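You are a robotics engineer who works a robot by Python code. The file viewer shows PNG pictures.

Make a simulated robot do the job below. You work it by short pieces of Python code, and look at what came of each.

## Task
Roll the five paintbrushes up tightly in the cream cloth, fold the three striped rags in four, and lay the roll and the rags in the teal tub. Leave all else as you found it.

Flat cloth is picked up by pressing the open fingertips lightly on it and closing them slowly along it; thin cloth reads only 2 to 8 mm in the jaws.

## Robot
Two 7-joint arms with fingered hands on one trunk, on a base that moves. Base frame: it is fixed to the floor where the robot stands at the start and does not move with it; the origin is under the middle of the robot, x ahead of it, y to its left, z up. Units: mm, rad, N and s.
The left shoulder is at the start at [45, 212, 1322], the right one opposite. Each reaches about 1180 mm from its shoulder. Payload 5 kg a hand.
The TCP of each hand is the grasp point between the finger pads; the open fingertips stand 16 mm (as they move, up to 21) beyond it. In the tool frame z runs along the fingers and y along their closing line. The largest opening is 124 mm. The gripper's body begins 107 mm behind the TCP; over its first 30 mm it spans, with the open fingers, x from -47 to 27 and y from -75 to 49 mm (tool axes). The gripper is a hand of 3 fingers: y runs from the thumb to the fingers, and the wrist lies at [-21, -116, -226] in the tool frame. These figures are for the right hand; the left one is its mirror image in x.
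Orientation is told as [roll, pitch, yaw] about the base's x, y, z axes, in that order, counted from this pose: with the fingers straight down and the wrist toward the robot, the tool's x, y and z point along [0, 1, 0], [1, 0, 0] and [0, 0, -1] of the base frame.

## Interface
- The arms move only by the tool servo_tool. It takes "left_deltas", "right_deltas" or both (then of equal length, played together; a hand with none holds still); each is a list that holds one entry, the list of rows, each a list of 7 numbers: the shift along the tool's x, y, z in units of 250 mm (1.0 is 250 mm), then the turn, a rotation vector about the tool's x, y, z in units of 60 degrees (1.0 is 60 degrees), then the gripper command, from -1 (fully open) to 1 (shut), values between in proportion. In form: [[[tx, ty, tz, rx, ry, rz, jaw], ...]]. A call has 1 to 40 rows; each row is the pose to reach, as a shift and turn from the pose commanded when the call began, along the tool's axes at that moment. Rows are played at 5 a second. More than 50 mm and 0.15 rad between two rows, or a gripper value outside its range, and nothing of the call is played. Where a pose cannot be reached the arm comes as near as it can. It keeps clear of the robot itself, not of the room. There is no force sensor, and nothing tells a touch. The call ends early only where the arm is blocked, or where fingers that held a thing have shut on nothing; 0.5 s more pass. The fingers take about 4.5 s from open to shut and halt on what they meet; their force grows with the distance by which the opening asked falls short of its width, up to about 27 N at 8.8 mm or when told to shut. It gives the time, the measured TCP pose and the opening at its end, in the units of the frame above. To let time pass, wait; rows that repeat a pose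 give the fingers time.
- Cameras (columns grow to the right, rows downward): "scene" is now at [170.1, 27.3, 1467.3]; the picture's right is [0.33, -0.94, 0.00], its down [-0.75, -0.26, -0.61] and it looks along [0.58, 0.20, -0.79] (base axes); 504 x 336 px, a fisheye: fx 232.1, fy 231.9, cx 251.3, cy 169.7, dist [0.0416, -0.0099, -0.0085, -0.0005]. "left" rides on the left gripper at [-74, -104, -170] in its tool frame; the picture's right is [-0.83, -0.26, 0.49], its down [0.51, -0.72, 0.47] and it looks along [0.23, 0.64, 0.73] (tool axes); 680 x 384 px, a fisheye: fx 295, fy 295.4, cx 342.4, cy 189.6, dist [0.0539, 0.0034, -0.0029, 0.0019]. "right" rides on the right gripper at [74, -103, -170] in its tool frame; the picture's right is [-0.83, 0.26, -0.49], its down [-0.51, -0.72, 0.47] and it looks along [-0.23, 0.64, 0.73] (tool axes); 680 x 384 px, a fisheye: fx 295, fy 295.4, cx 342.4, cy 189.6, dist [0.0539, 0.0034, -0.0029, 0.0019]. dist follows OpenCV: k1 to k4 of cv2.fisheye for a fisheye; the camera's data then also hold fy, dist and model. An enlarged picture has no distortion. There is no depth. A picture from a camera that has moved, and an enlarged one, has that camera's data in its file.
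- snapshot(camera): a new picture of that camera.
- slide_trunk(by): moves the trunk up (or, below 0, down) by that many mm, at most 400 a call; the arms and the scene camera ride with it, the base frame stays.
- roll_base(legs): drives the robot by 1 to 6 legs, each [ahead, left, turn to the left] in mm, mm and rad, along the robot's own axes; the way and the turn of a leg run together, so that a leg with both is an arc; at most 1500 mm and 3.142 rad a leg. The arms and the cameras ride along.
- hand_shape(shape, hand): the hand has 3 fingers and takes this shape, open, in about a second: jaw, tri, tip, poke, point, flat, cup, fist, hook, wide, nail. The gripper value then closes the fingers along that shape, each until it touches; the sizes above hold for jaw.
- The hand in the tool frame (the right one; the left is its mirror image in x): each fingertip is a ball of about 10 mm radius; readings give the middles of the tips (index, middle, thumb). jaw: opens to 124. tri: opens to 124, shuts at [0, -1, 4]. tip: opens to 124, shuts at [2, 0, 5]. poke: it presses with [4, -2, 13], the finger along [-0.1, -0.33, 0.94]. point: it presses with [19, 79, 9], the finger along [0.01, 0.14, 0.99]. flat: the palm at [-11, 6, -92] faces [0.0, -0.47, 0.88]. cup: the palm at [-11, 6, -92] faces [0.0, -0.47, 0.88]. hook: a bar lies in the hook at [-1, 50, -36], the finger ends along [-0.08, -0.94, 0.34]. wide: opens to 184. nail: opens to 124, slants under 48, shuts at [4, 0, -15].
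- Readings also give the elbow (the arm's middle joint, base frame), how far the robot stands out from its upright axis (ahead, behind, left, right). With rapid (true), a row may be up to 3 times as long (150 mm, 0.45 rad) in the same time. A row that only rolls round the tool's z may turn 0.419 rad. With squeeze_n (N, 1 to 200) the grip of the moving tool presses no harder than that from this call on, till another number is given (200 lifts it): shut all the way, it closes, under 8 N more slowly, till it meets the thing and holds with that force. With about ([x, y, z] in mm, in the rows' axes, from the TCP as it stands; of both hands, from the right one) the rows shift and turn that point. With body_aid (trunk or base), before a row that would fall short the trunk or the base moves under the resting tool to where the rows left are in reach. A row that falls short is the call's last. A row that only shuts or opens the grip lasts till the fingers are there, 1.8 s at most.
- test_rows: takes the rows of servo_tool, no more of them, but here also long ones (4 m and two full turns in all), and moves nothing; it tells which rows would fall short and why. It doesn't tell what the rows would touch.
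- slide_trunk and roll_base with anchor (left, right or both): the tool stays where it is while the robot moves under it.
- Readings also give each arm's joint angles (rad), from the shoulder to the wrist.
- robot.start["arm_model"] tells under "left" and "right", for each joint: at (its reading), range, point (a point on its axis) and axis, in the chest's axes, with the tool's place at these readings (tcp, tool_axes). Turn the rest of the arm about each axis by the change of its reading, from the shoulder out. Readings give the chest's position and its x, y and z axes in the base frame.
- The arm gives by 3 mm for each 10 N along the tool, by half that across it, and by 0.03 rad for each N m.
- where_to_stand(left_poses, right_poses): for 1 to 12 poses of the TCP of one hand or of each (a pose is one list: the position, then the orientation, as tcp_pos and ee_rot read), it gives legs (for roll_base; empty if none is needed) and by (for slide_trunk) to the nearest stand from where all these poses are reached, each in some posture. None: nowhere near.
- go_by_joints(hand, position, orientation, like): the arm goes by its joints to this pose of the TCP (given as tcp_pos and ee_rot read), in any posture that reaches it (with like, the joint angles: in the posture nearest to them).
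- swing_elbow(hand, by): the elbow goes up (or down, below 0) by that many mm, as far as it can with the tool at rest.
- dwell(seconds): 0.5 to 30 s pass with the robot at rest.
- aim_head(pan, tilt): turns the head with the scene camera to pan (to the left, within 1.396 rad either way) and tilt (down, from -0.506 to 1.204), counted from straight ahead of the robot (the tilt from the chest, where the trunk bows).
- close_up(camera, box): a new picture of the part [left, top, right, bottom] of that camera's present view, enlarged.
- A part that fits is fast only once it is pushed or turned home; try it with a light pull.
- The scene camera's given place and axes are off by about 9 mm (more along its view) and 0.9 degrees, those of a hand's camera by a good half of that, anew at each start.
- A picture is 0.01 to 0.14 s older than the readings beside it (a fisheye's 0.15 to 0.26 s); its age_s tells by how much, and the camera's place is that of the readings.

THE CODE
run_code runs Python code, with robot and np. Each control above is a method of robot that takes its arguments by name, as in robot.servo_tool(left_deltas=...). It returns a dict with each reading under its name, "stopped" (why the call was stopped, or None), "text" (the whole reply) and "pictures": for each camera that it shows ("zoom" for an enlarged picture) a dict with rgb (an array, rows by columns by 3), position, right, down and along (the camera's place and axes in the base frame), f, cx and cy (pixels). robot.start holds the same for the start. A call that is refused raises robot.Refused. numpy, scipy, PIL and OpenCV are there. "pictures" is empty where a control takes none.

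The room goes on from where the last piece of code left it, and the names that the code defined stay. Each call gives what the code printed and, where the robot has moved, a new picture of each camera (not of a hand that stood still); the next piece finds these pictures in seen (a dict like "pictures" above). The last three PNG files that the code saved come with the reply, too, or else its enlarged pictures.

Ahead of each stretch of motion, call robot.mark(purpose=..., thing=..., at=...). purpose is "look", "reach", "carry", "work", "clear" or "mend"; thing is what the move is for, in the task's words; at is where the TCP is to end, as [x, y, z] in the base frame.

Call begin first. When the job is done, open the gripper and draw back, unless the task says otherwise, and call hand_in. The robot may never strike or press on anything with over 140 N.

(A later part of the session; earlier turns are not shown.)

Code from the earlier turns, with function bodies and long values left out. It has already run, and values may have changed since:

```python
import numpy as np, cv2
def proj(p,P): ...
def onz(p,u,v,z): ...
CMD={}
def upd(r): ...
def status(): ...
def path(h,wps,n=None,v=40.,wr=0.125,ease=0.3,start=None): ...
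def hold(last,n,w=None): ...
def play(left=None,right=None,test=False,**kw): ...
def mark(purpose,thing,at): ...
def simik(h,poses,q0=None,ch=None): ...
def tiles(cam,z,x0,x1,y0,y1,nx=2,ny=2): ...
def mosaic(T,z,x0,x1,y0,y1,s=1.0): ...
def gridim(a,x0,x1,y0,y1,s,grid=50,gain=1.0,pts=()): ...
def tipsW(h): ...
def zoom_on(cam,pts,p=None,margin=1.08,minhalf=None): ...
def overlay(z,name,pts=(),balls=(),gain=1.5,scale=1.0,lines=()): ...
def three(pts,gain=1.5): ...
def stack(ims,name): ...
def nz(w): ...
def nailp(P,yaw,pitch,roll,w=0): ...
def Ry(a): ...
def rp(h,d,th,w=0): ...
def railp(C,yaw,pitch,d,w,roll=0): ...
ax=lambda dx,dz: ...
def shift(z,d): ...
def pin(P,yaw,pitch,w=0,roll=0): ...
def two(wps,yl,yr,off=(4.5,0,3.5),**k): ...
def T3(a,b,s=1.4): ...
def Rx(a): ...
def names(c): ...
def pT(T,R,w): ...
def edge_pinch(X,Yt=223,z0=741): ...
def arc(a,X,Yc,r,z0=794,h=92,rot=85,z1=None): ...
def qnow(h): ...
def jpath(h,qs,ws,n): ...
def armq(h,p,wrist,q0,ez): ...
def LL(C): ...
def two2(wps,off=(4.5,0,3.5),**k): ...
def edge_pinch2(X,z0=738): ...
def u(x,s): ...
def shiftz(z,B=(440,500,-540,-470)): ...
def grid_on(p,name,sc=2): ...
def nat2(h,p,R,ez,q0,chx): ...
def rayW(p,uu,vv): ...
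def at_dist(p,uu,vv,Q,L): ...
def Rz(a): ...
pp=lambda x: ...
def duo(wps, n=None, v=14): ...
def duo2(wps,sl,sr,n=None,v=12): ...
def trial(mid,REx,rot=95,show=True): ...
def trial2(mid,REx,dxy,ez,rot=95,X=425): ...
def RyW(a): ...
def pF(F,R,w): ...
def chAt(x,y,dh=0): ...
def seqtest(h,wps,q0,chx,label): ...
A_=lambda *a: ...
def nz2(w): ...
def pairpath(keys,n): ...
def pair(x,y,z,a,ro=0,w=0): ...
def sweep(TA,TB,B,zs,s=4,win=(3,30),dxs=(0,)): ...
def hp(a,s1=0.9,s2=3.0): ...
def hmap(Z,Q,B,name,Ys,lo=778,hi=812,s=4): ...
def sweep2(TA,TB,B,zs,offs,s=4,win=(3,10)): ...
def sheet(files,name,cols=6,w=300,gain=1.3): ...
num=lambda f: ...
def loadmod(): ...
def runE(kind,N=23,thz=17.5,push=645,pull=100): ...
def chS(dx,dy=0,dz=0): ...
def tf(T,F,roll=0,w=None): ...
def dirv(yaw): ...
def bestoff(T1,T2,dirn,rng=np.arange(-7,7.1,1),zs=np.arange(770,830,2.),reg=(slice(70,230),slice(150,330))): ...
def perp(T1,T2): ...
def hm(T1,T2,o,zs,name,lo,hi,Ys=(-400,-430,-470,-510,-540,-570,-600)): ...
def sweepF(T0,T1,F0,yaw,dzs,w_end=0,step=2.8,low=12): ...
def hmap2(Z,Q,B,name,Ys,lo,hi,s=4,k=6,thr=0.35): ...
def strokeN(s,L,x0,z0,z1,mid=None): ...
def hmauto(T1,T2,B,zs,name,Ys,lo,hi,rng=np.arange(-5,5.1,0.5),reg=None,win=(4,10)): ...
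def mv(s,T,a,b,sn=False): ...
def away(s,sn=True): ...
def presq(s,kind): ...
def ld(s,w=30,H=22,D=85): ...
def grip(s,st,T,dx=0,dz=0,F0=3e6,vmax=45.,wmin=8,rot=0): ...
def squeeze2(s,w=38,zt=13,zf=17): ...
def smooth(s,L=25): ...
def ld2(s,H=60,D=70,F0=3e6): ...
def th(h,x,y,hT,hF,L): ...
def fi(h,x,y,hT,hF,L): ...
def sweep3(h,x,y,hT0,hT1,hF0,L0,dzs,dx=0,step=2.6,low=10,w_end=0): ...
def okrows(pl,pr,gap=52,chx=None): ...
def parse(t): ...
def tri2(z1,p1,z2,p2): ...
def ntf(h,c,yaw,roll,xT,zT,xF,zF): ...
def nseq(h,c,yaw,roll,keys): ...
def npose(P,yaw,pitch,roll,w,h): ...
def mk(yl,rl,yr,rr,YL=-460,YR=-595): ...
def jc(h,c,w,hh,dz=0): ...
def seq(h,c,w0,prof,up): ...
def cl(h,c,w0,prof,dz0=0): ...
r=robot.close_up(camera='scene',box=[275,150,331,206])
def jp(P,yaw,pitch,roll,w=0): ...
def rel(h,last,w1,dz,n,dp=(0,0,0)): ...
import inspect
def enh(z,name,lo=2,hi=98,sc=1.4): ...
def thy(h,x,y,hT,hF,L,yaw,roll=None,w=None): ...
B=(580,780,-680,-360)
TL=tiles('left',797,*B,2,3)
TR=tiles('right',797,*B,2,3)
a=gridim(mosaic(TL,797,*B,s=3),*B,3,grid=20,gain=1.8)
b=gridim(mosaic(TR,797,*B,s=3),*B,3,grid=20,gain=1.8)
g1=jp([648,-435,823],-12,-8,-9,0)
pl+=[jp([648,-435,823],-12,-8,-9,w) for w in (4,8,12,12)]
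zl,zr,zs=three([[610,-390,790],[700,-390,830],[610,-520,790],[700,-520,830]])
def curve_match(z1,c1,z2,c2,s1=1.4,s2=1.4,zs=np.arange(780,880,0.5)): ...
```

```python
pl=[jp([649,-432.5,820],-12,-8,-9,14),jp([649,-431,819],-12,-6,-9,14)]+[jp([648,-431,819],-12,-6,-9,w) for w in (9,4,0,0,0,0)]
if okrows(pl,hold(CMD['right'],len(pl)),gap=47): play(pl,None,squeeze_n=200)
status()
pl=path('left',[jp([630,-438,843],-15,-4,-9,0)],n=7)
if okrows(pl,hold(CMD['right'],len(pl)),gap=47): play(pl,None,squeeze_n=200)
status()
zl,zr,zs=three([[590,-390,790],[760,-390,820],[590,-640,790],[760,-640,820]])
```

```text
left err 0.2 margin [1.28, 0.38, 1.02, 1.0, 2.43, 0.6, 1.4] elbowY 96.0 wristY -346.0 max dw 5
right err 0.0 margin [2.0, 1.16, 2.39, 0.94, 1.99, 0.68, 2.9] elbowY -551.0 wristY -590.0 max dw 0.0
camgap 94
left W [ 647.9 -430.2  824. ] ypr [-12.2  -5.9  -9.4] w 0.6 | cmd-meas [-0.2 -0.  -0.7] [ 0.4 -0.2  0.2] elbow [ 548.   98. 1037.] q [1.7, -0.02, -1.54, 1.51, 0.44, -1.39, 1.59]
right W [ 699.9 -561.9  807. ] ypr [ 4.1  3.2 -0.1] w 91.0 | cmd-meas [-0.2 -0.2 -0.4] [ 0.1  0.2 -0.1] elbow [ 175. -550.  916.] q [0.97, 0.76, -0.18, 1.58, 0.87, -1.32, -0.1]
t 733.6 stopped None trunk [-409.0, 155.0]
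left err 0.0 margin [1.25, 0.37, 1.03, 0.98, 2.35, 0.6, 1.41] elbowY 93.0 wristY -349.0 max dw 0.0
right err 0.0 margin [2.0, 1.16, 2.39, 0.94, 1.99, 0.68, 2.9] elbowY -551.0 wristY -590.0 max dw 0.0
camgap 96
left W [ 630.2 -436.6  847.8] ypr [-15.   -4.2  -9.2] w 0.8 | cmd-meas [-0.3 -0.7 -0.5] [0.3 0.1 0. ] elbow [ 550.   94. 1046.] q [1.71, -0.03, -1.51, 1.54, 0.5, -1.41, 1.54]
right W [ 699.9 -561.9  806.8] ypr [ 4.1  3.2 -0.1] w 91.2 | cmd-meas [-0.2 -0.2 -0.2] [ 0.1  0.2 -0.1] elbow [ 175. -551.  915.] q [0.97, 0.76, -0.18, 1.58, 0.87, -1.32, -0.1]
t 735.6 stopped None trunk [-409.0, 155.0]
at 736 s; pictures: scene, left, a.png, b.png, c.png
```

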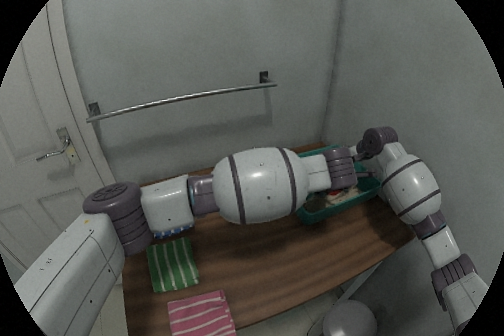

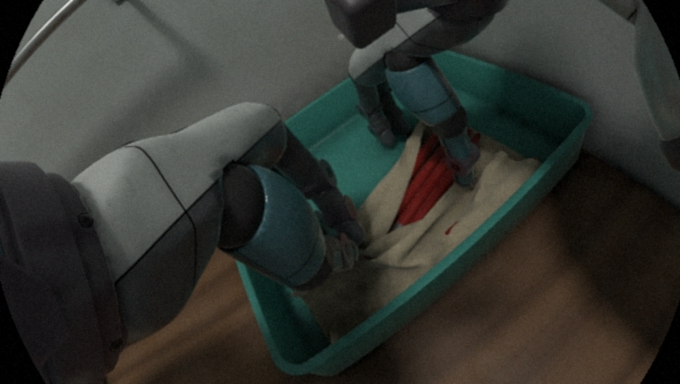

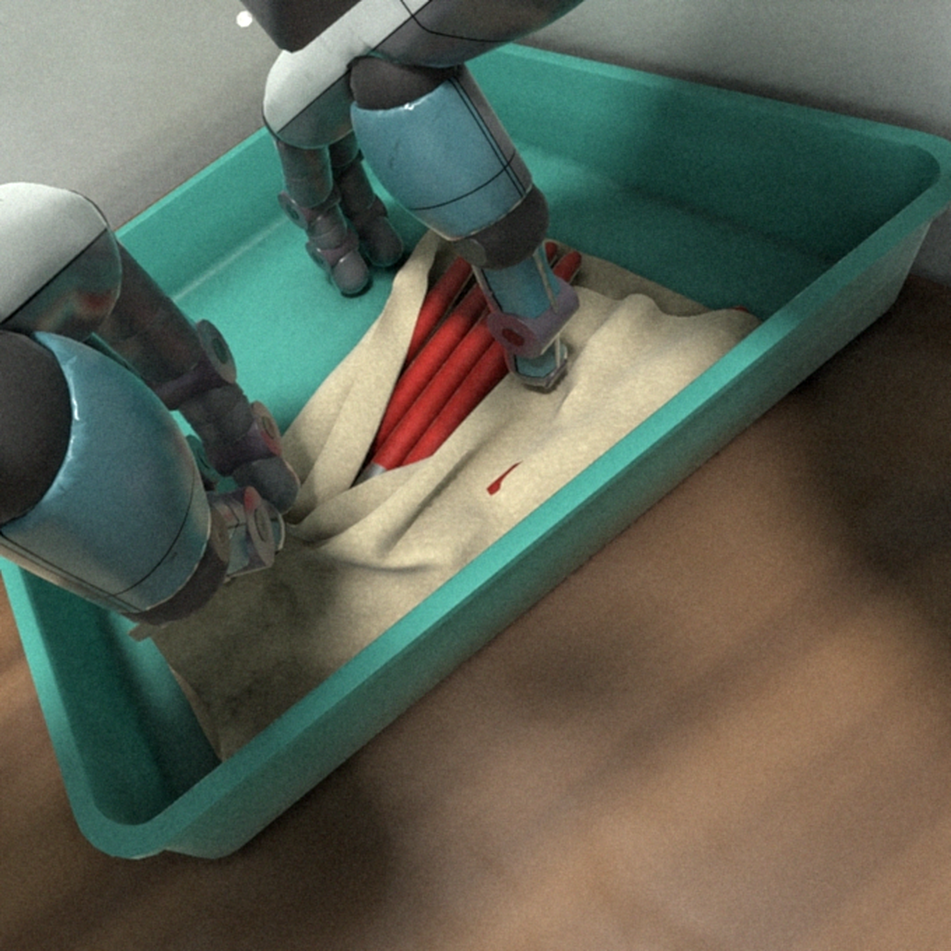

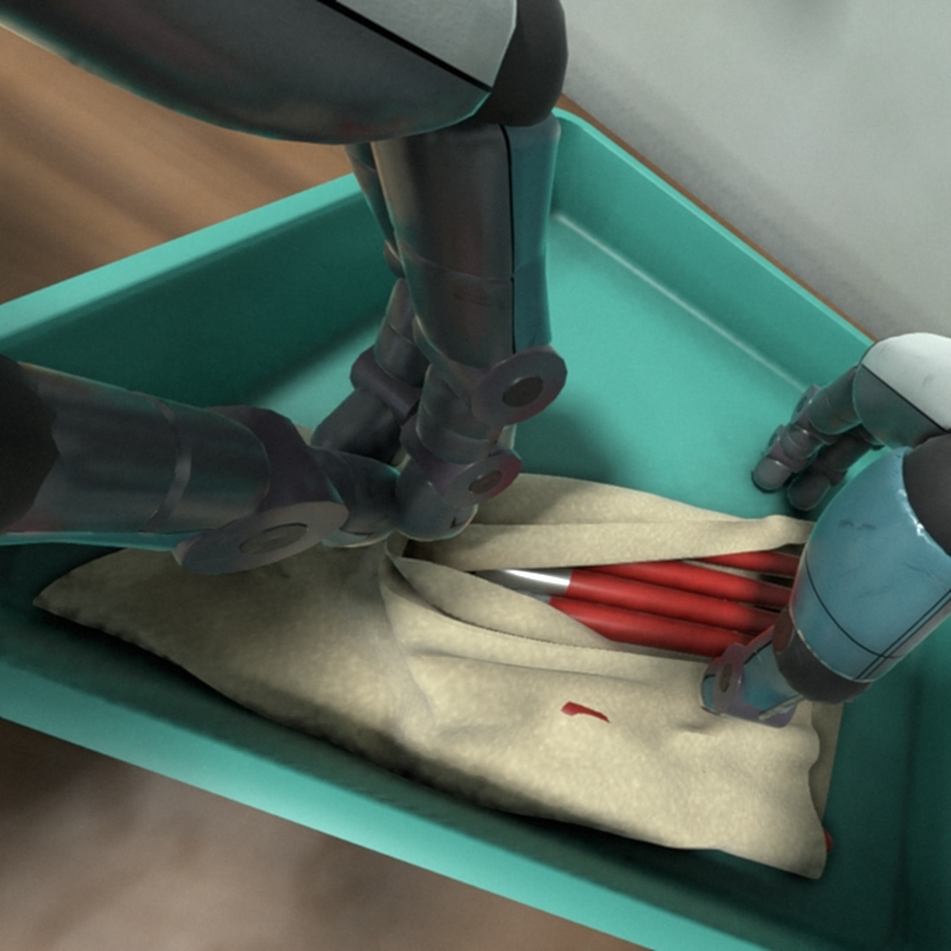

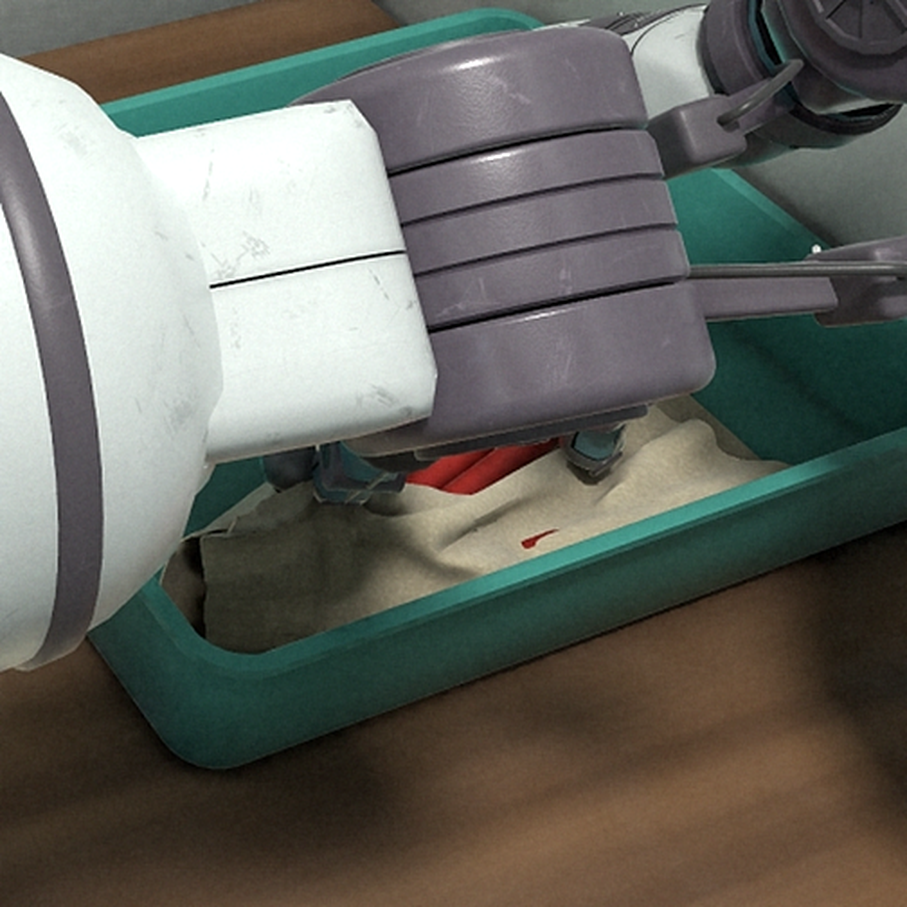

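```python
B=(580,780,-680,-360)
TL=tiles('left',795,*B,2,3); TR=tiles('right',795,*B,2,3)
a=gridim(mosaic(TL,795,*B,s=3),*B,3,grid=20,gain=1.8); b=gridim(mosaic(TR,795,*B,s=3),*B,3,grid=20,gain=1.8)
stack([a,b],'a.png')
zr=zoom_on('right',[[635,-455,825]],minhalf=60); overlay(zr,'b.png',gain=2.2,scale=1.4)
zl=zoom_on('left',[[635,-455,825]],minhalf=50); overlay(zl,'c.png',gain=2.4,scale=1.4)
```

```text
at 736 s; pictures: a.png, b.png, c.png
```

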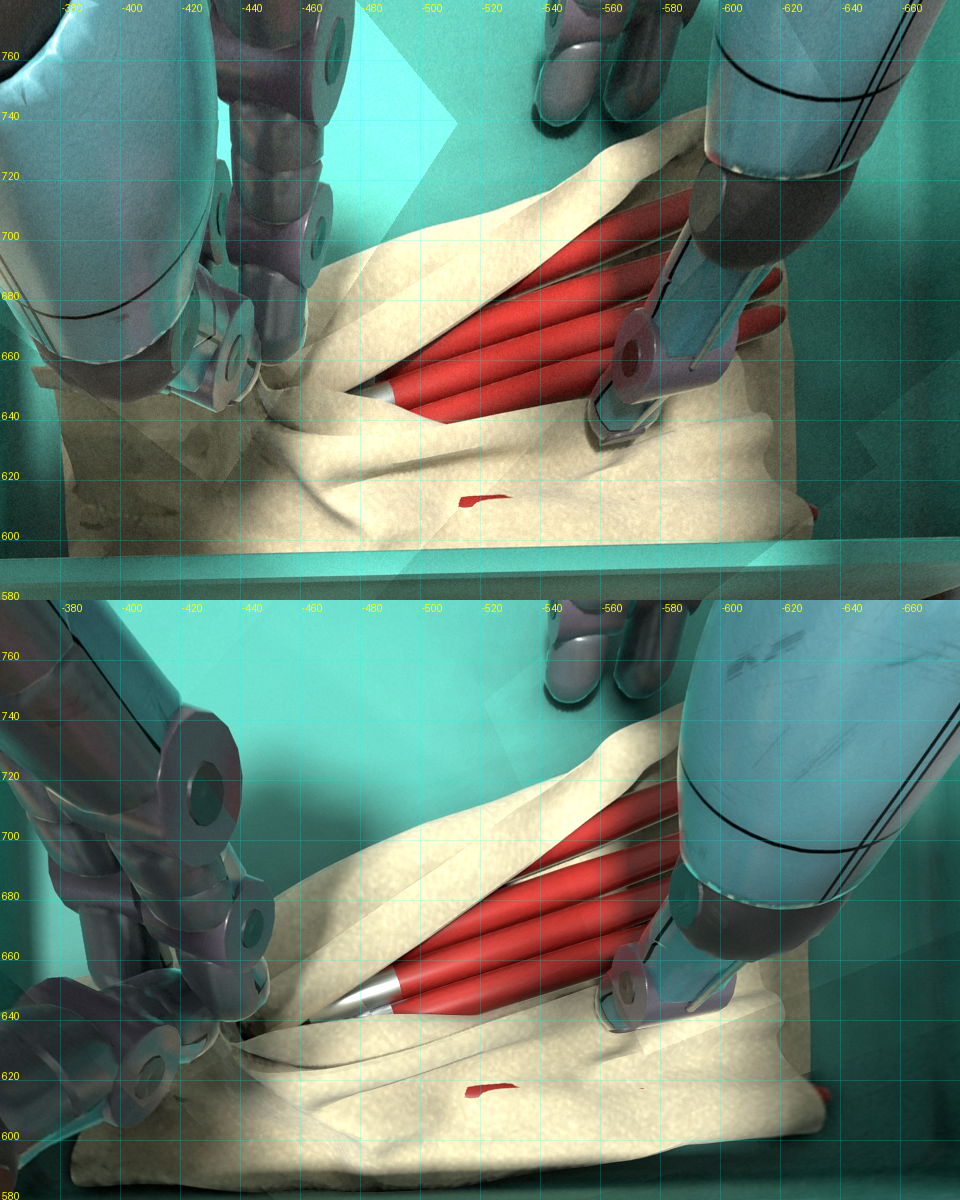

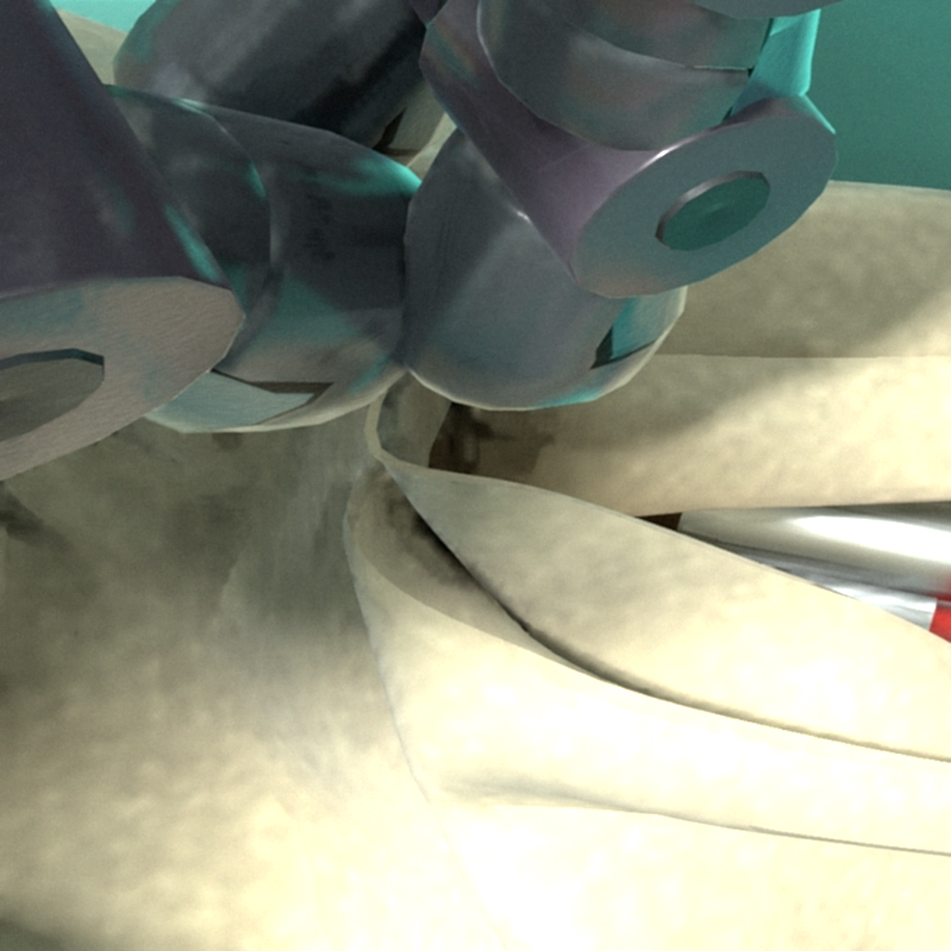

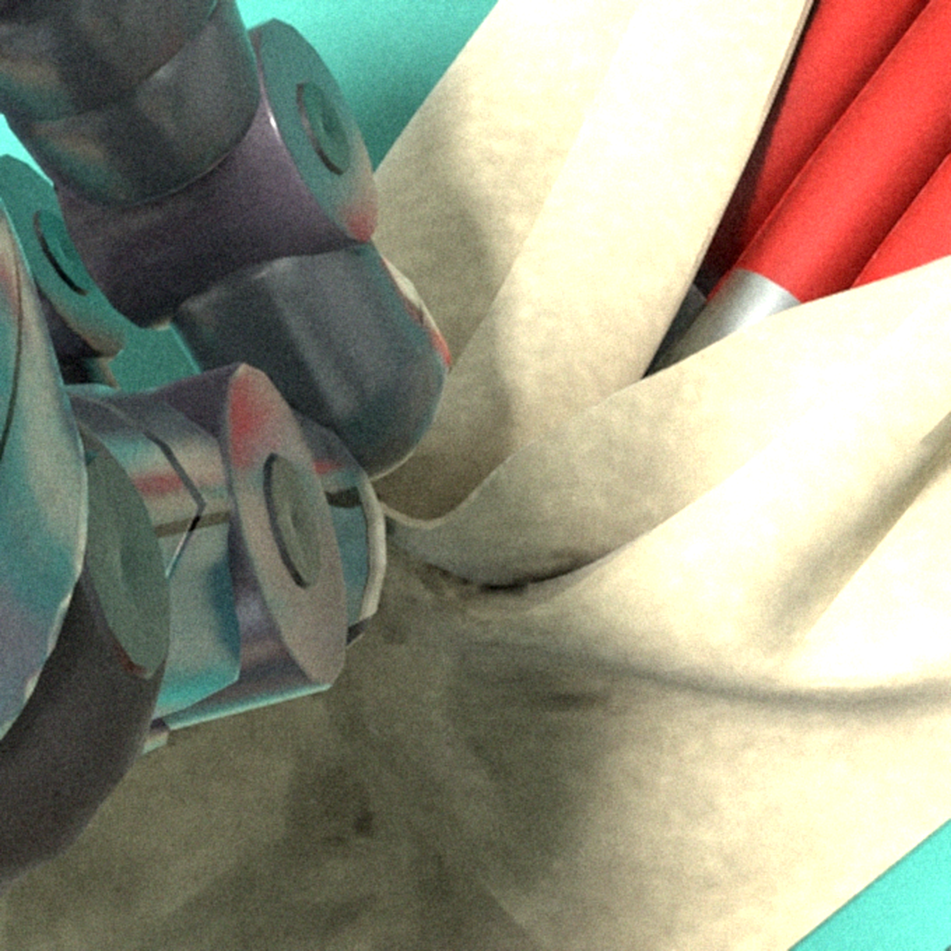

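```python
a1=th('right',640,-568,36,44,100); a2=th('right',618,-577,44,46,50); a3=th('right',612,-578,36,30,43)
pr=path('right',[a1,a2,a3],n=20)
mark('mend','cream cloth: take the right part of the loose end',a3[0])
if okrows(hold(CMD['left'],len(pr)),pr,gap=47): play(None,pr,squeeze_n=200)
status(); print(tipsW('right'))
zl,zr,zs=three([[595,-520,790],[760,-520,820],[595,-640,790],[760,-640,820]])
```

```text
left err 0.0 margin [1.25, 0.37, 1.06, 0.97, 2.36, 0.59, 1.46] elbowY 93.0 wristY -349.0 max dw 0.0
right err 0.2 margin [1.92, 1.16, 2.39, 0.76, 1.91, 0.59, 2.9] elbowY -578.0 wristY -605.0 max dw 9.3
camgap 64
left W [ 630.2 -436.6  847.8] ypr [-15.   -4.2  -9.2] w 0.8 | cmd-meas [-0.3 -0.7 -0.5] [0.3 0.1 0. ] elbow [ 550.   94. 1046.] q [1.71, -0.03, -1.51, 1.54, 0.5, -1.41, 1.54]
right W [ 699.9 -561.9  806.8] ypr [ 4.1  3.2 -0.1] w 91.2 | cmd-meas [-0.2 -0.2 -0.2] [ 0.1  0.2 -0.1] elbow [ 175. -551.  915.] q [0.97, 0.76, -0.18, 1.58, 0.87, -1.32, -0.1]
t 735.6 stopped None trunk [-409.0, 155.0]
[[ 753.6 -550.2  799.2]
 [ 756.2 -574.   798.6]
 [ 643.1 -565.9  806.5]]
at 736 s; pictures: a.png, b.png, c.png
```

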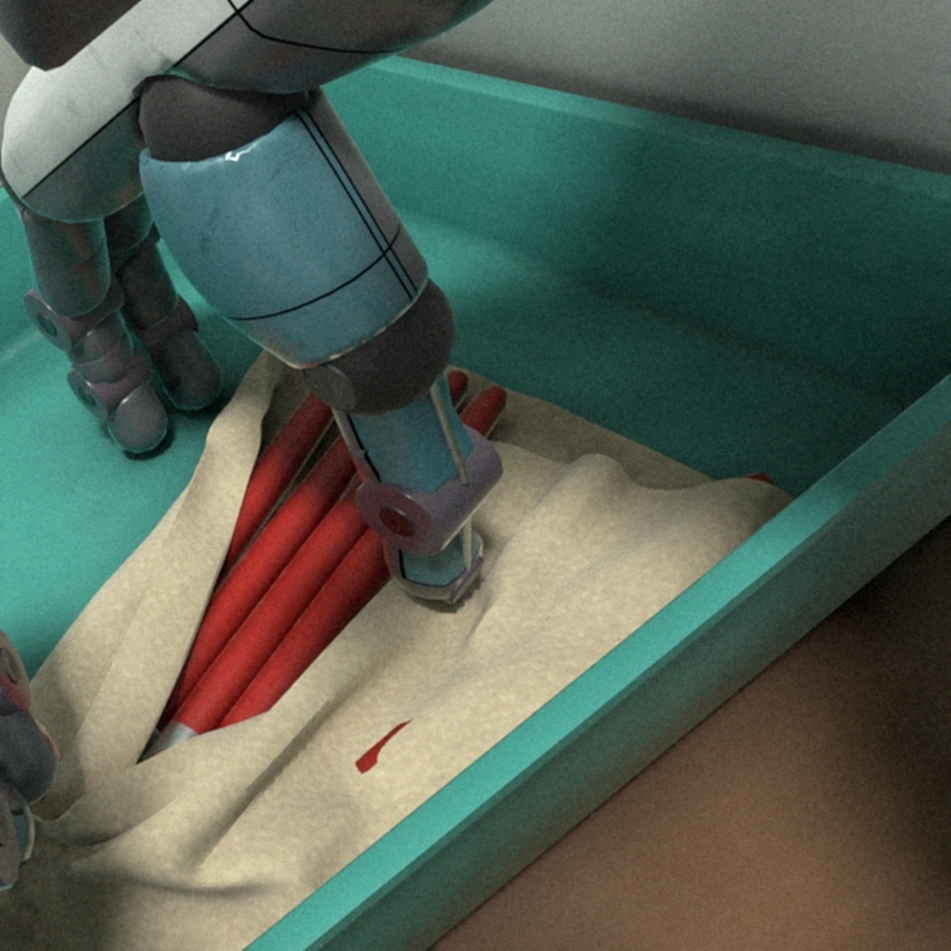

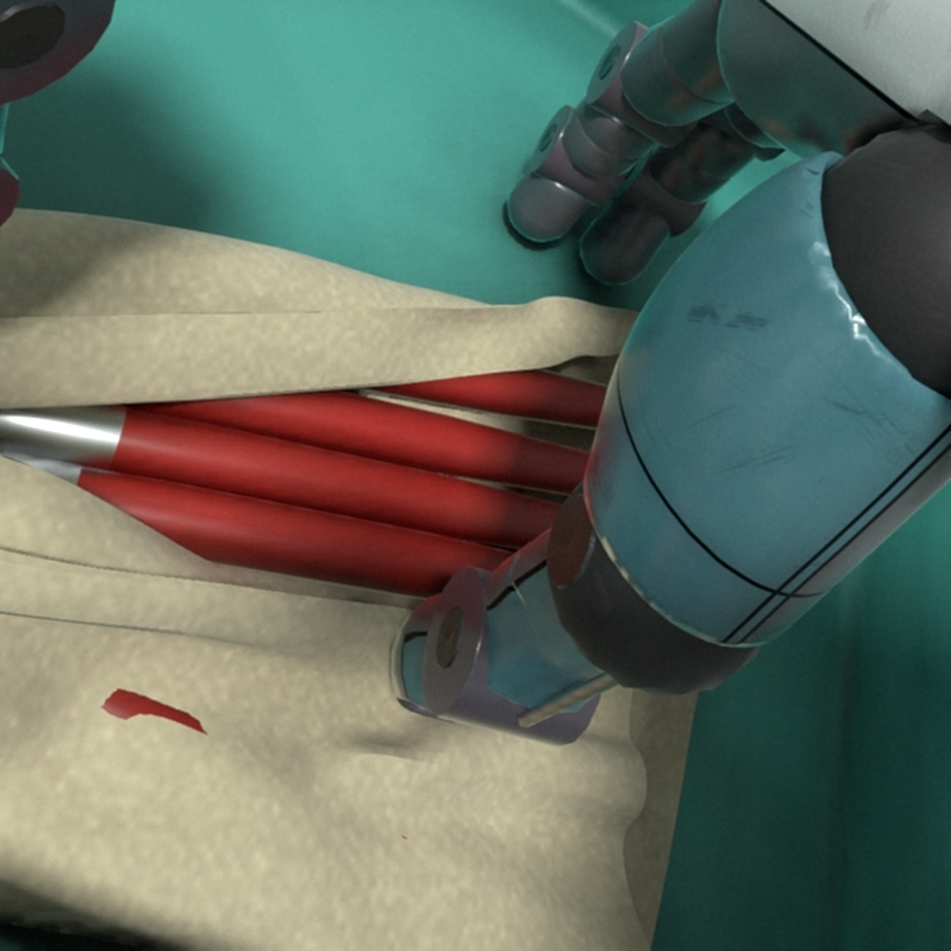

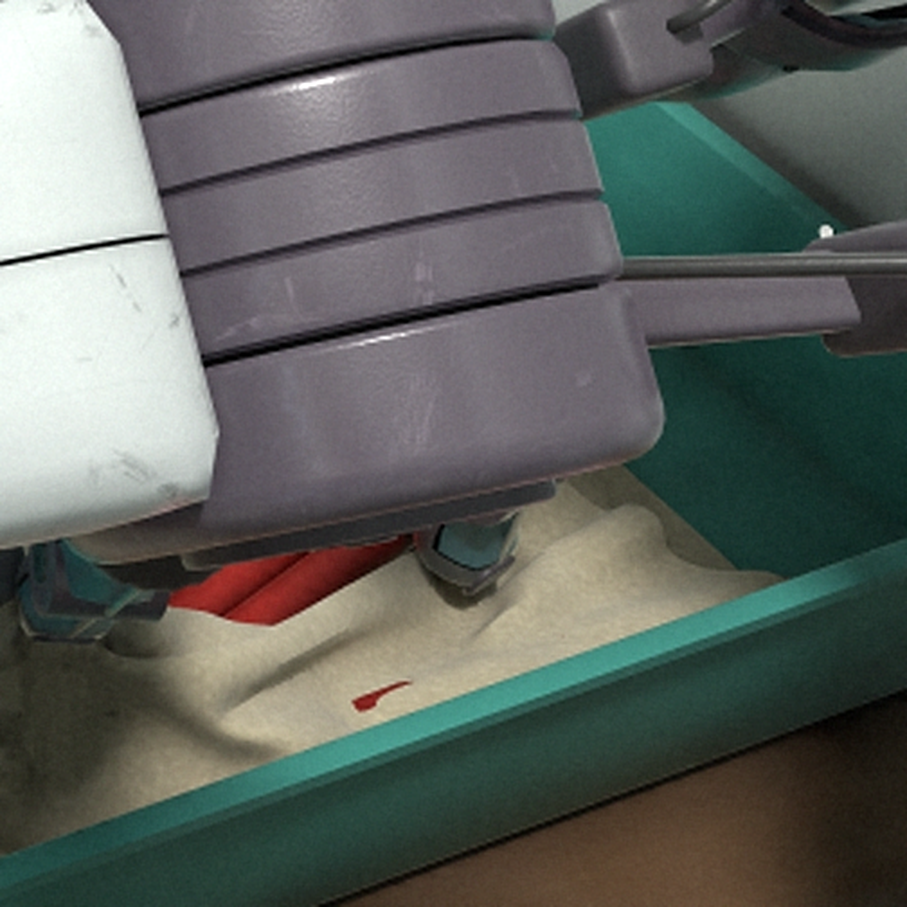

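```python
for yw,rl,y in [(4,0,-572),(0,0,-576),(-3,3,-576),(0,4,-578),(4,5,-578),(8,5,-578),(0,-4,-576)]:
    a1=thy('right',640,-568,36,44,92,4,0); a2=thy('right',618,y,44,44,50,yw,rl); a3=thy('right',612,y,36,28,43,yw,rl); a4=thy('right',612,y,23,21,20,yw,rl); a5=jp([595,y,850],yw,0,rl)
    pr=path('right',[a1,a2,a3,a4,a5],n=36); print(yw,rl,y); okrows(hold(CMD['left'],len(pr)),pr,gap=47)
```

```text
4 0 -572
left err 0.0 margin [1.25, 0.37, 1.06, 0.97, 2.36, 0.59, 1.46] elbowY 93.0 wristY -349.0 max dw 0.0
right err 0.2 margin [1.83, 1.16, 2.39, 0.65, 1.86, 0.55, 2.9] elbowY -586.0 wristY -601.0 max dw 7.3
camgap 54
0 0 -576
left err 0.0 margin [1.25, 0.37, 1.06, 0.97, 2.36, 0.59, 1.46] elbowY 93.0 wristY -349.0 max dw 0.0
right err 0.2 margin [1.82, 1.16, 2.39, 0.64, 1.92, 0.55, 2.9] elbowY -584.0 wristY -598.0 max dw 7.2
camgap 51
-3 3 -576
left err 0.0 margin [1.25, 0.37, 1.06, 0.97, 2.36, 0.59, 1.46] elbowY 93.0 wristY -349.0 max dw 0.0
right err 0.2 margin [1.82, 1.16, 2.39, 0.65, 1.91, 0.54, 2.9] elbowY -580.0 wristY -607.0 max dw 6.7
camgap 54
0 4 -578
left err 0.0 margin [1.25, 0.37, 1.06, 0.97, 2.36, 0.59, 1.46] elbowY 93.0 wristY -349.0 max dw 0.0
right err 0.2 margin [1.82, 1.16, 2.39, 0.68, 1.85, 0.55, 2.9] elbowY -582.0 wristY -615.0 max dw 7.1
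camgap 64
4 5 -578
left err 0.0 margin [1.25, 0.37, 1.06, 0.97, 2.36, 0.59, 1.46] elbowY 93.0 wristY -349.0 max dw 0.0
right err 0.2 margin [1.83, 1.16, 2.39, 0.71, 1.78, 0.55, 2.9] elbowY -585.0 wristY -627.0 max dw 7.2
camgap 75
8 5 -578
left err 0.0 margin [1.25, 0.37, 1.06, 0.97, 2.36, 0.59, 1.46] elbowY 93.0 wristY -349.0 max dw 0.0
right err 0.2 margin [1.85, 1.16, 2.39, 0.73, 1.72, 0.55, 2.83] elbowY -588.0 wristY -635.0 max dw 7.0
camgap 77
0 -4 -576
left err 0.0 margin [1.25, 0.37, 1.06, 0.97, 2.36, 0.59, 1.46] elbowY 93.0 wristY -349.0 max dw 0.0
right err 0.2 margin [1.82, 1.16, 2.39, 0.61, 1.96, 0.54, 2.9] elbowY -585.0 wristY -595.0 max dw 7.2
camgap 40
at 736 s; pictures: none, as the robot has not moved
```

```python
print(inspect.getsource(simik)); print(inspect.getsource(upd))
mark('mend','cream cloth: keep the elbow off the wall',CMD['right'][0])
r=robot.swing_elbow(hand='right',by=-25); upd(r); status()
```

```text
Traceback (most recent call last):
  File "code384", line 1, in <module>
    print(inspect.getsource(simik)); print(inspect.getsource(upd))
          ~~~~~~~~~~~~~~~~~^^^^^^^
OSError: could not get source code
at 736 s; pictures: none, as the robot has not moved
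```

```python
mark('mend','cream cloth: keep the elbow off the wall',CMD['right'][0])
r=robot.swing_elbow(hand='right',by=-25); upd(r); status()
print(r['text'][:300])
for yw,rl,y in [(2,1,-576)]:
    a1=thy('right',640,-568,36,44,92,4,0); a2=thy('right',618,y,44,44,50,yw,rl); a3=thy('right',612,y,36,28,43,yw,rl); a4=thy('right',612,y,23,21,20,yw,rl); a5=jp([595,y,850],yw,0,rl)
    pr=path('right',[a1,a2,a3,a4,a5],n=36); print(yw,rl,y); okrows(hold(CMD['left'],len(pr)),pr,gap=47)
```

```text
left W [ 630.  -436.6  847.5] ypr [-15.1  -4.2  -9.2] w 0.8 | cmd-meas [-0.1 -0.6 -0.2] [0.3 0.1 0.1] elbow [ 551.   94. 1049.] q [1.72, -0.03, -1.52, 1.54, 0.51, -1.41, 1.55]
right W [ 699.9 -561.9  806.8] ypr [ 4.1  3.2 -0. ] w 91.0 | cmd-meas [-0.2 -0.2 -0.2] [-0.   0.1 -0.1] elbow [ 187. -523.  891.] q [0.95, 0.67, -0.07, 1.57, 0.8, -1.39, -0.17]
t 736.5 stopped None trunk [-409.0, 155.0]
time: 736.5
left_tcp_pos: [970.0, 343.5, 847.5]
left_ee_rot: [-0.161, -0.073, 1.58]
left_grip_width: 0.8
left_shape: jaw
left_fingertips: [[-10.4, 7.7, 4.5], [15.0, 6.3, 3.0], [-0.8, -2.2, 1.7]]
left_joint angles: [1.721, -0.026, -1.518, 1.541, 0.506, -1.405, 1.552]
left_elbow: [480.1, 124.9, 1049.0
2 1 -576
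left err 0.0 margin [1.25, 0.37, 1.05, 0.98, 2.35, 0.6, 1.45] elbowY 93.0 wristY -349.0 max dw 0.0
right err 0.2 margin [1.85, 1.07, 2.4, 0.66, 1.95, 0.47, 2.83] elbowY -549.0 wristY -605.0 max dw 7.2
camgap 57
at 736 s; pictures: scene
```

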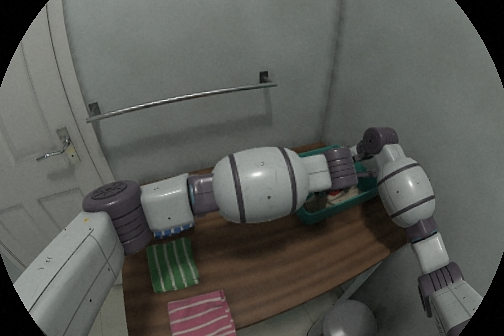

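```python
yw,rl,y=2,1,-576
a1=thy('right',638,-568,36,44,92,4,0); a2=thy('right',618,y,44,44,52,yw,rl); a3=thy('right',612,y,38,32,43,yw,rl)
pr=path('right',[a1],n=5,ease=0)+path('right',[a2,a3],n=12,start=a1,ease=0)
mark('mend','cream cloth: take the right part of the loose end',a3[0])
if okrows(hold(CMD['left'],len(pr)),pr,gap=47): play(None,pr,squeeze_n=200)
status(); print(tipsW('right'))
zl,zr,zs=three([[595,-520,790],[760,-520,820],[595,-640,790],[760,-640,820]])
```

```text
left err 0.0 margin [1.25, 0.37, 1.05, 0.98, 2.35, 0.6, 1.45] elbowY 93.0 wristY -349.0 max dw 0.0
right err 0.2 margin [1.96, 1.08, 2.5, 0.78, 2.0, 0.5, 2.83] elbowY -546.0 wristY -604.0 max dw 7.0
camgap 66
left W [ 630.3 -436.7  847.6] ypr [-15.   -4.2  -9.2] w 0.8 | cmd-meas [-0.4 -0.5 -0.3] [0.3 0.1 0. ] elbow [ 552.   94. 1049.] q [1.72, -0.03, -1.52, 1.54, 0.51, -1.41, 1.55]
right W [ 634.5 -575.8  824.7] ypr [2.1 7.8 0.9] w 23.6 | cmd-meas [-0.4  0.5  0.7] [ 0.1  0.2 -0.1] elbow [ 143. -548.  901.] q [0.87, 0.76, -0.01, 1.69, 0.86, -1.5, -0.09]
t 740.3 stopped None trunk [-409.0, 155.0]
[[ 652.4 -567.2  818.1]
 [ 654.8 -590.1  817.5]
 [ 614.2 -576.5  825. ]]
at 740 s; pictures: scene, right, a.png, b.png, c.png
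```

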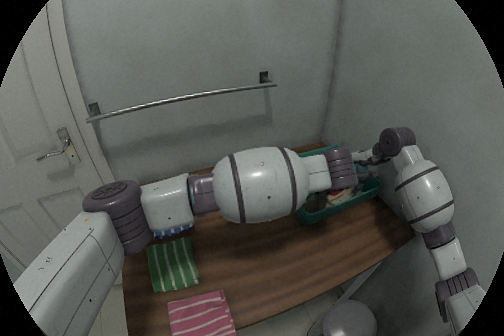

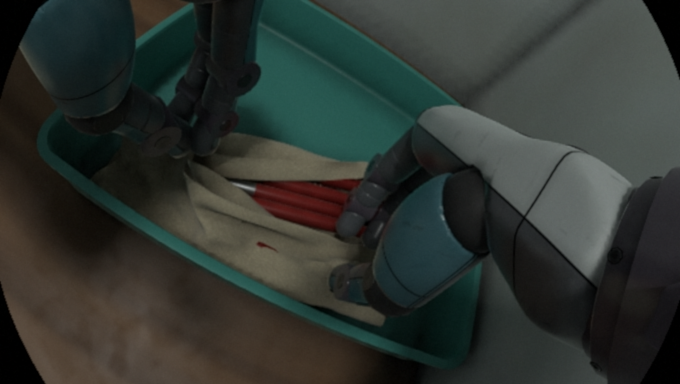

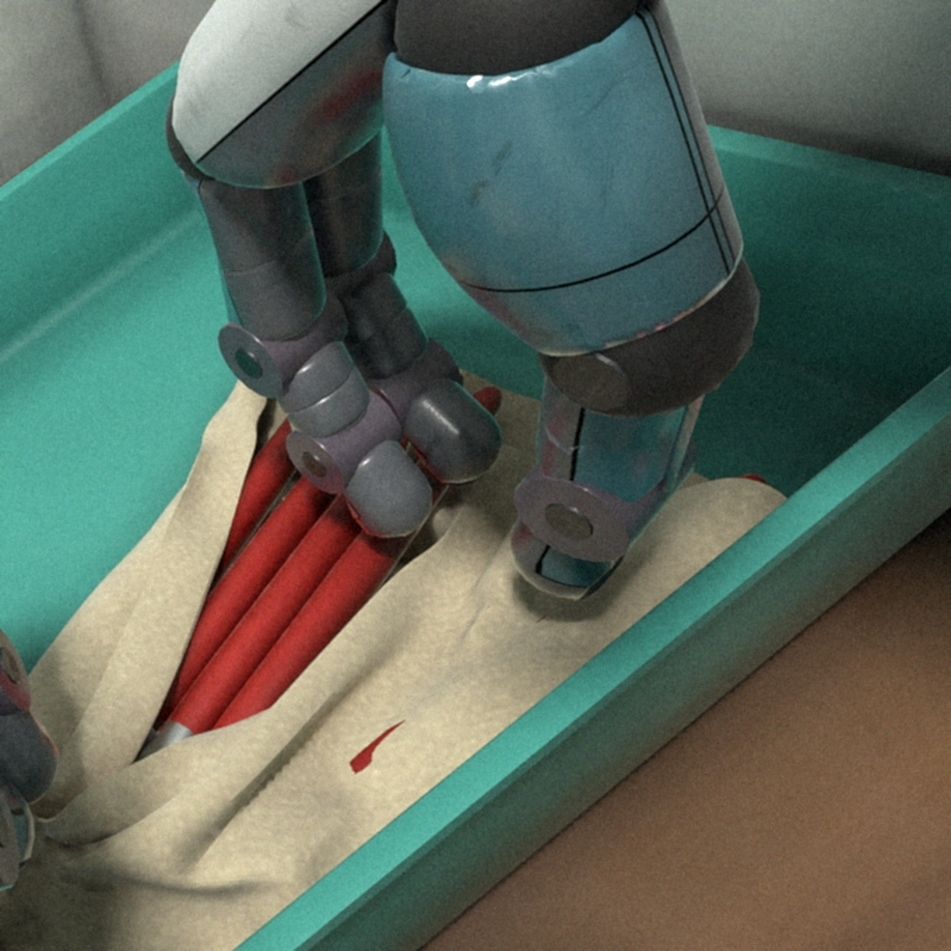

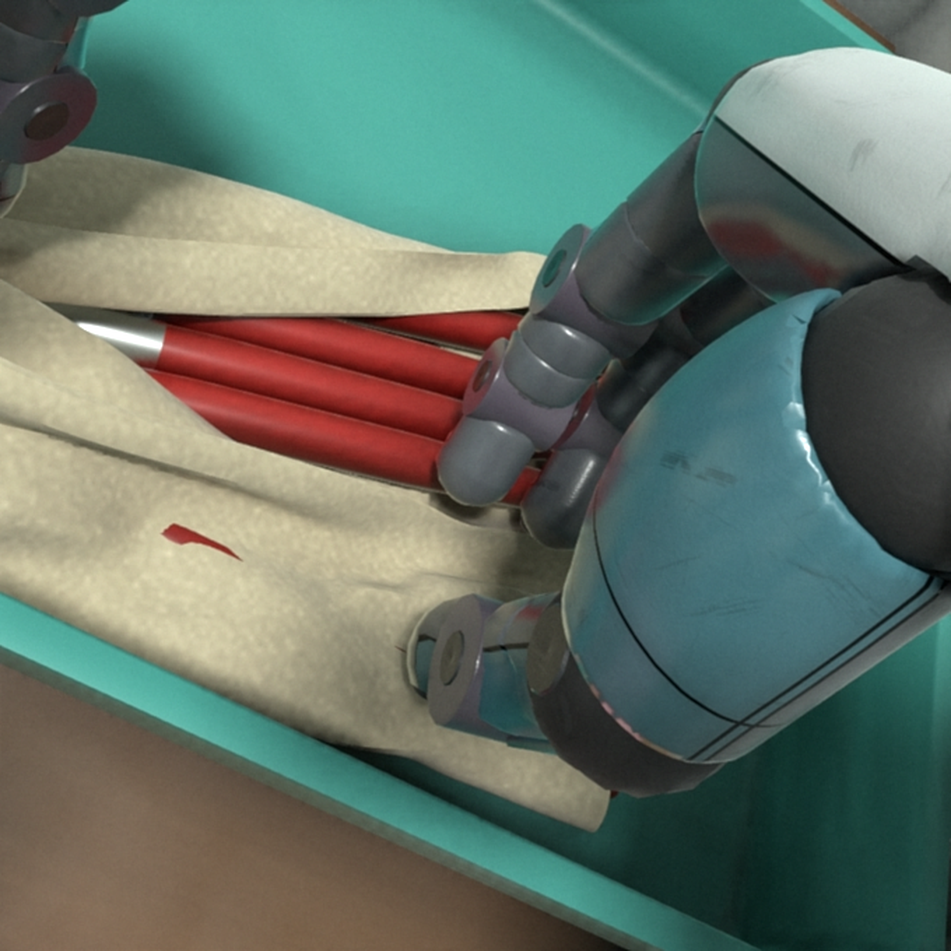

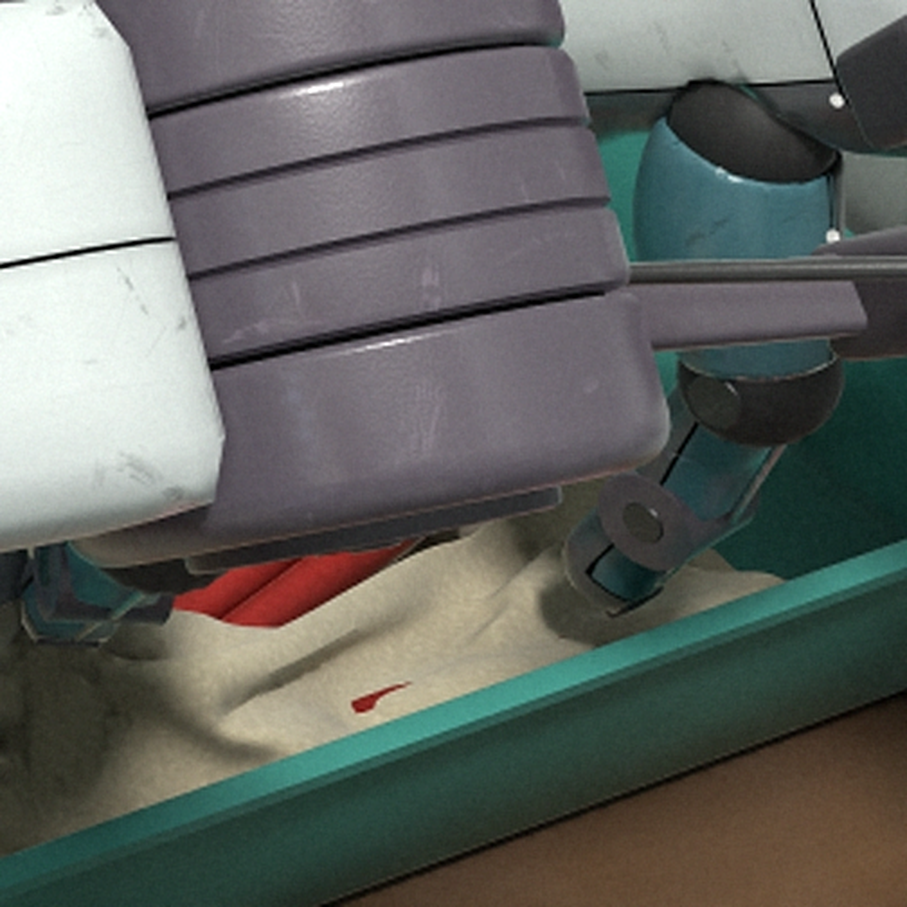

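```python
zl=zoom_on('left',[[648,-565,800]],minhalf=32); overlay(zl,'a.png',gain=2.2,scale=1.4)
zr=zoom_on('right',[[648,-560,800]],minhalf=55); overlay(zr,'b.png',gain=2.2,scale=1.4)
B=(590,740,-640,-470)
TL=tiles('left',795,*B,2,2); TR=tiles('right',795,*B,2,2)
Z,Q=hmauto(TR,TL,B,np.arange(774,816,1.0),'c.png',[-490,-510,-530,-545,-555],776,812)
```

```text
offset -1.5 0.71
at 740 s; pictures: a.png, b.png, c.png
```

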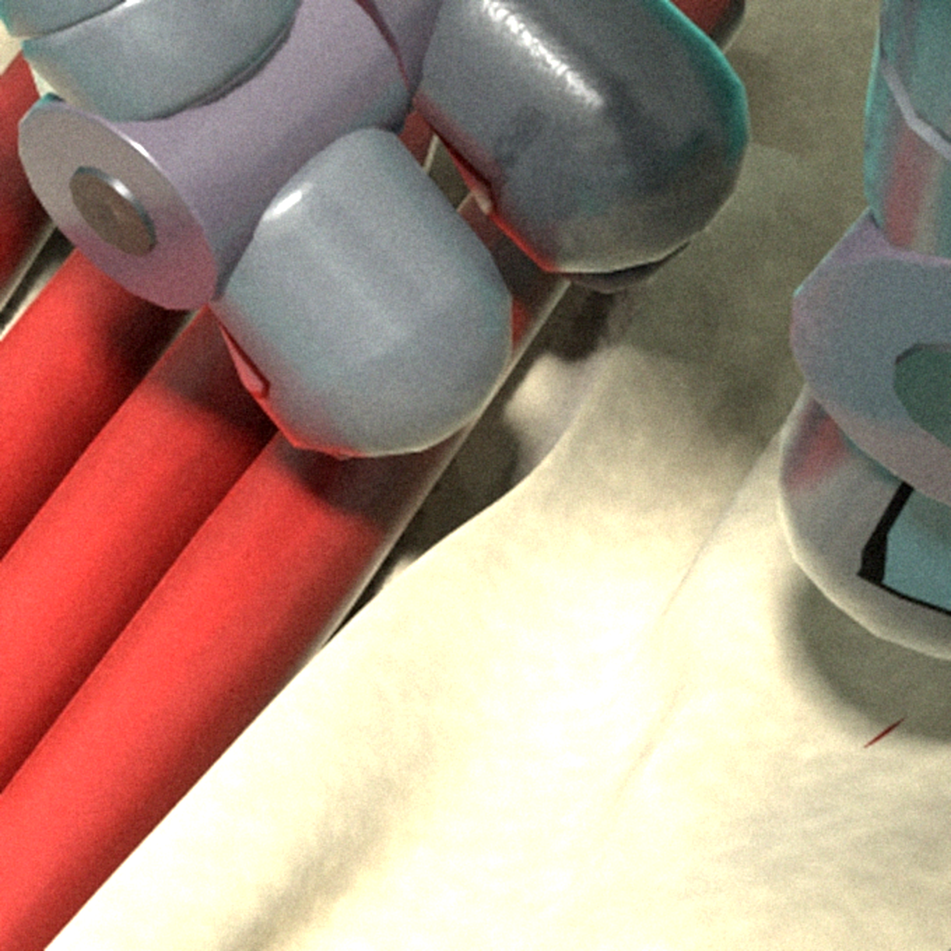

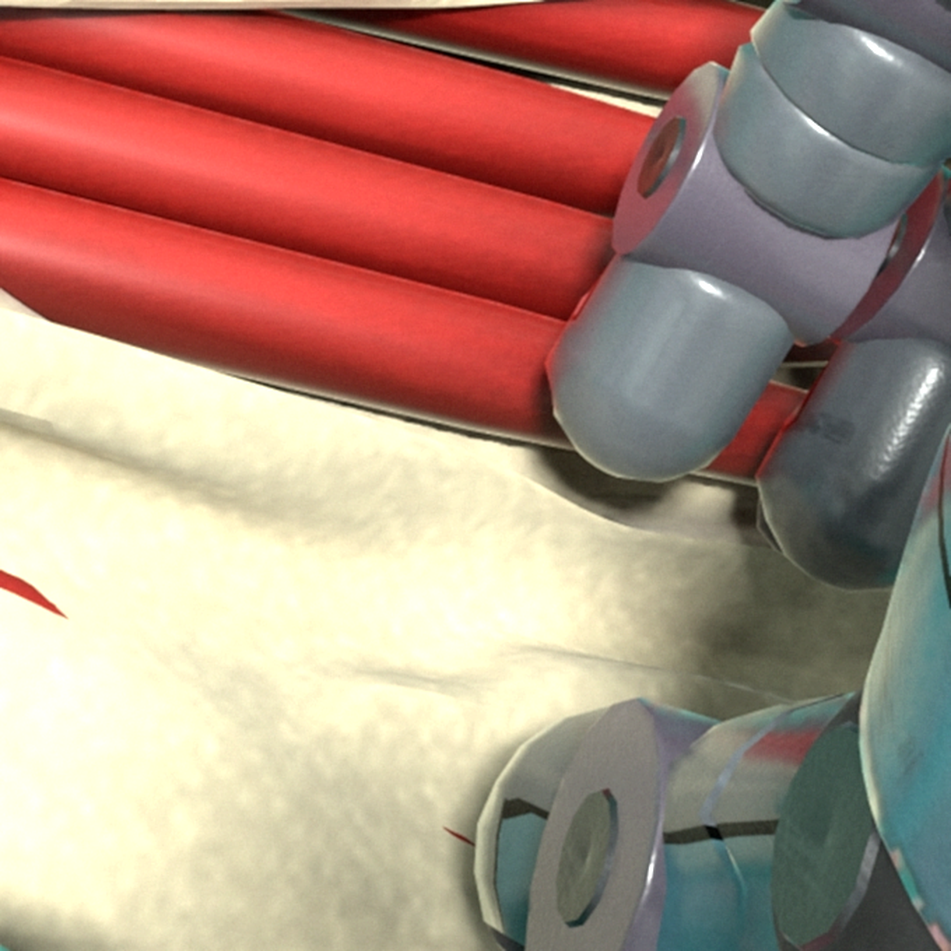

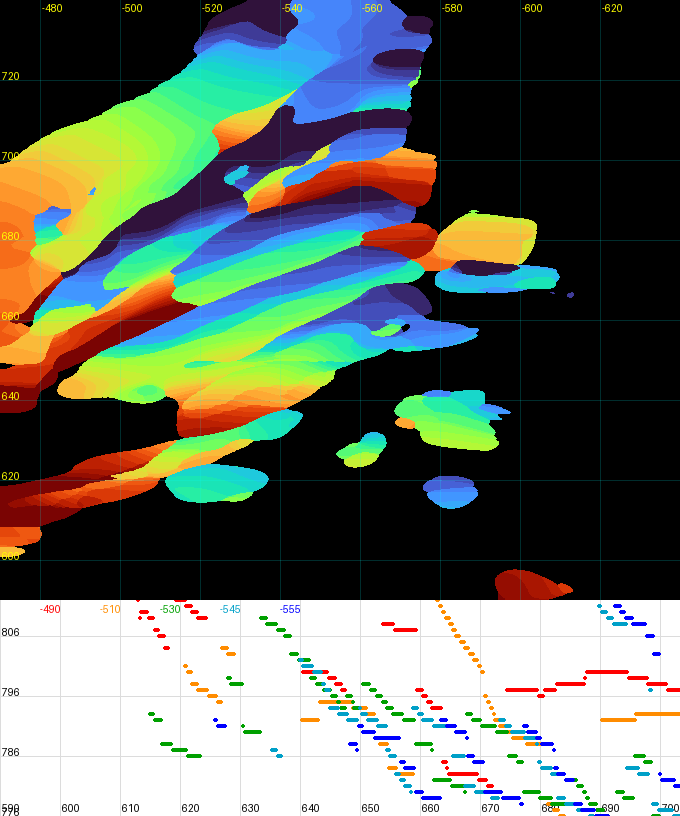

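```python
T=lambda x,hT,hF,xF: thy('right',x,-577,hT,hF,xF-x,2,1)
pr=[T(612,33,27,654),T(611,28,22,653),T(610,25,18,653),T(610,24,17,657),T(610,23.5,17,660),T(610,23,16.5,663),T(610,22.5,14.5,663),T(610,22.5,13,662)]
for xF in np.linspace(662,641,9)[1:]: pr.append(T(610,22.5,13,xF))
if okrows(hold(CMD['left'],len(pr)),pr,gap=47): play(None,pr,squeeze_n=200)
status(); print(tipsW('right'))
zl=zoom_on('left',[[635,-565,800]],minhalf=45); overlay(zl,'a.png',gain=2.0,scale=1.4)
zr=zoom_on('right',[[635,-560,800]],minhalf=75); overlay(zr,'b.png',gain=2.0,scale=1.4)
```

```text
left err 0.0 margin [1.25, 0.37, 1.05, 0.97, 2.35, 0.6, 1.45] elbowY 93.0 wristY -349.0 max dw 0.0
right err 0.2 margin [2.0, 1.15, 2.46, 0.83, 2.0, 0.39, 2.9] elbowY -550.0 wristY -604.0 max dw 4.0
camgap 75
left W [ 630.3 -436.6  847.7] ypr [-15.   -4.2  -9.2] w 0.8 | cmd-meas [-0.4 -0.6 -0.4] [0.3 0.1 0. ] elbow [ 552.   94. 1049.] q [1.72, -0.03, -1.52, 1.54, 0.51, -1.41, 1.55]
right W [ 627.  -576.8  808.6] ypr [ 2.1 17.1  0.9] w 10.2 | cmd-meas [-0.2  0.3 -0.6] [ 0.1 -0.1 -0.1] elbow [ 168. -550.  913.] q [0.95, 0.76, -0.1, 1.61, 0.85, -1.62, -0.08]
t 744.0 stopped None trunk [-409.0, 155.0]
[[ 637.3 -568.5  802.2]
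 [ 638.7 -591.8  800.8]
 [ 620.3 -576.5  809.5]]
at 745 s; pictures: scene, right, a.png, b.png
```

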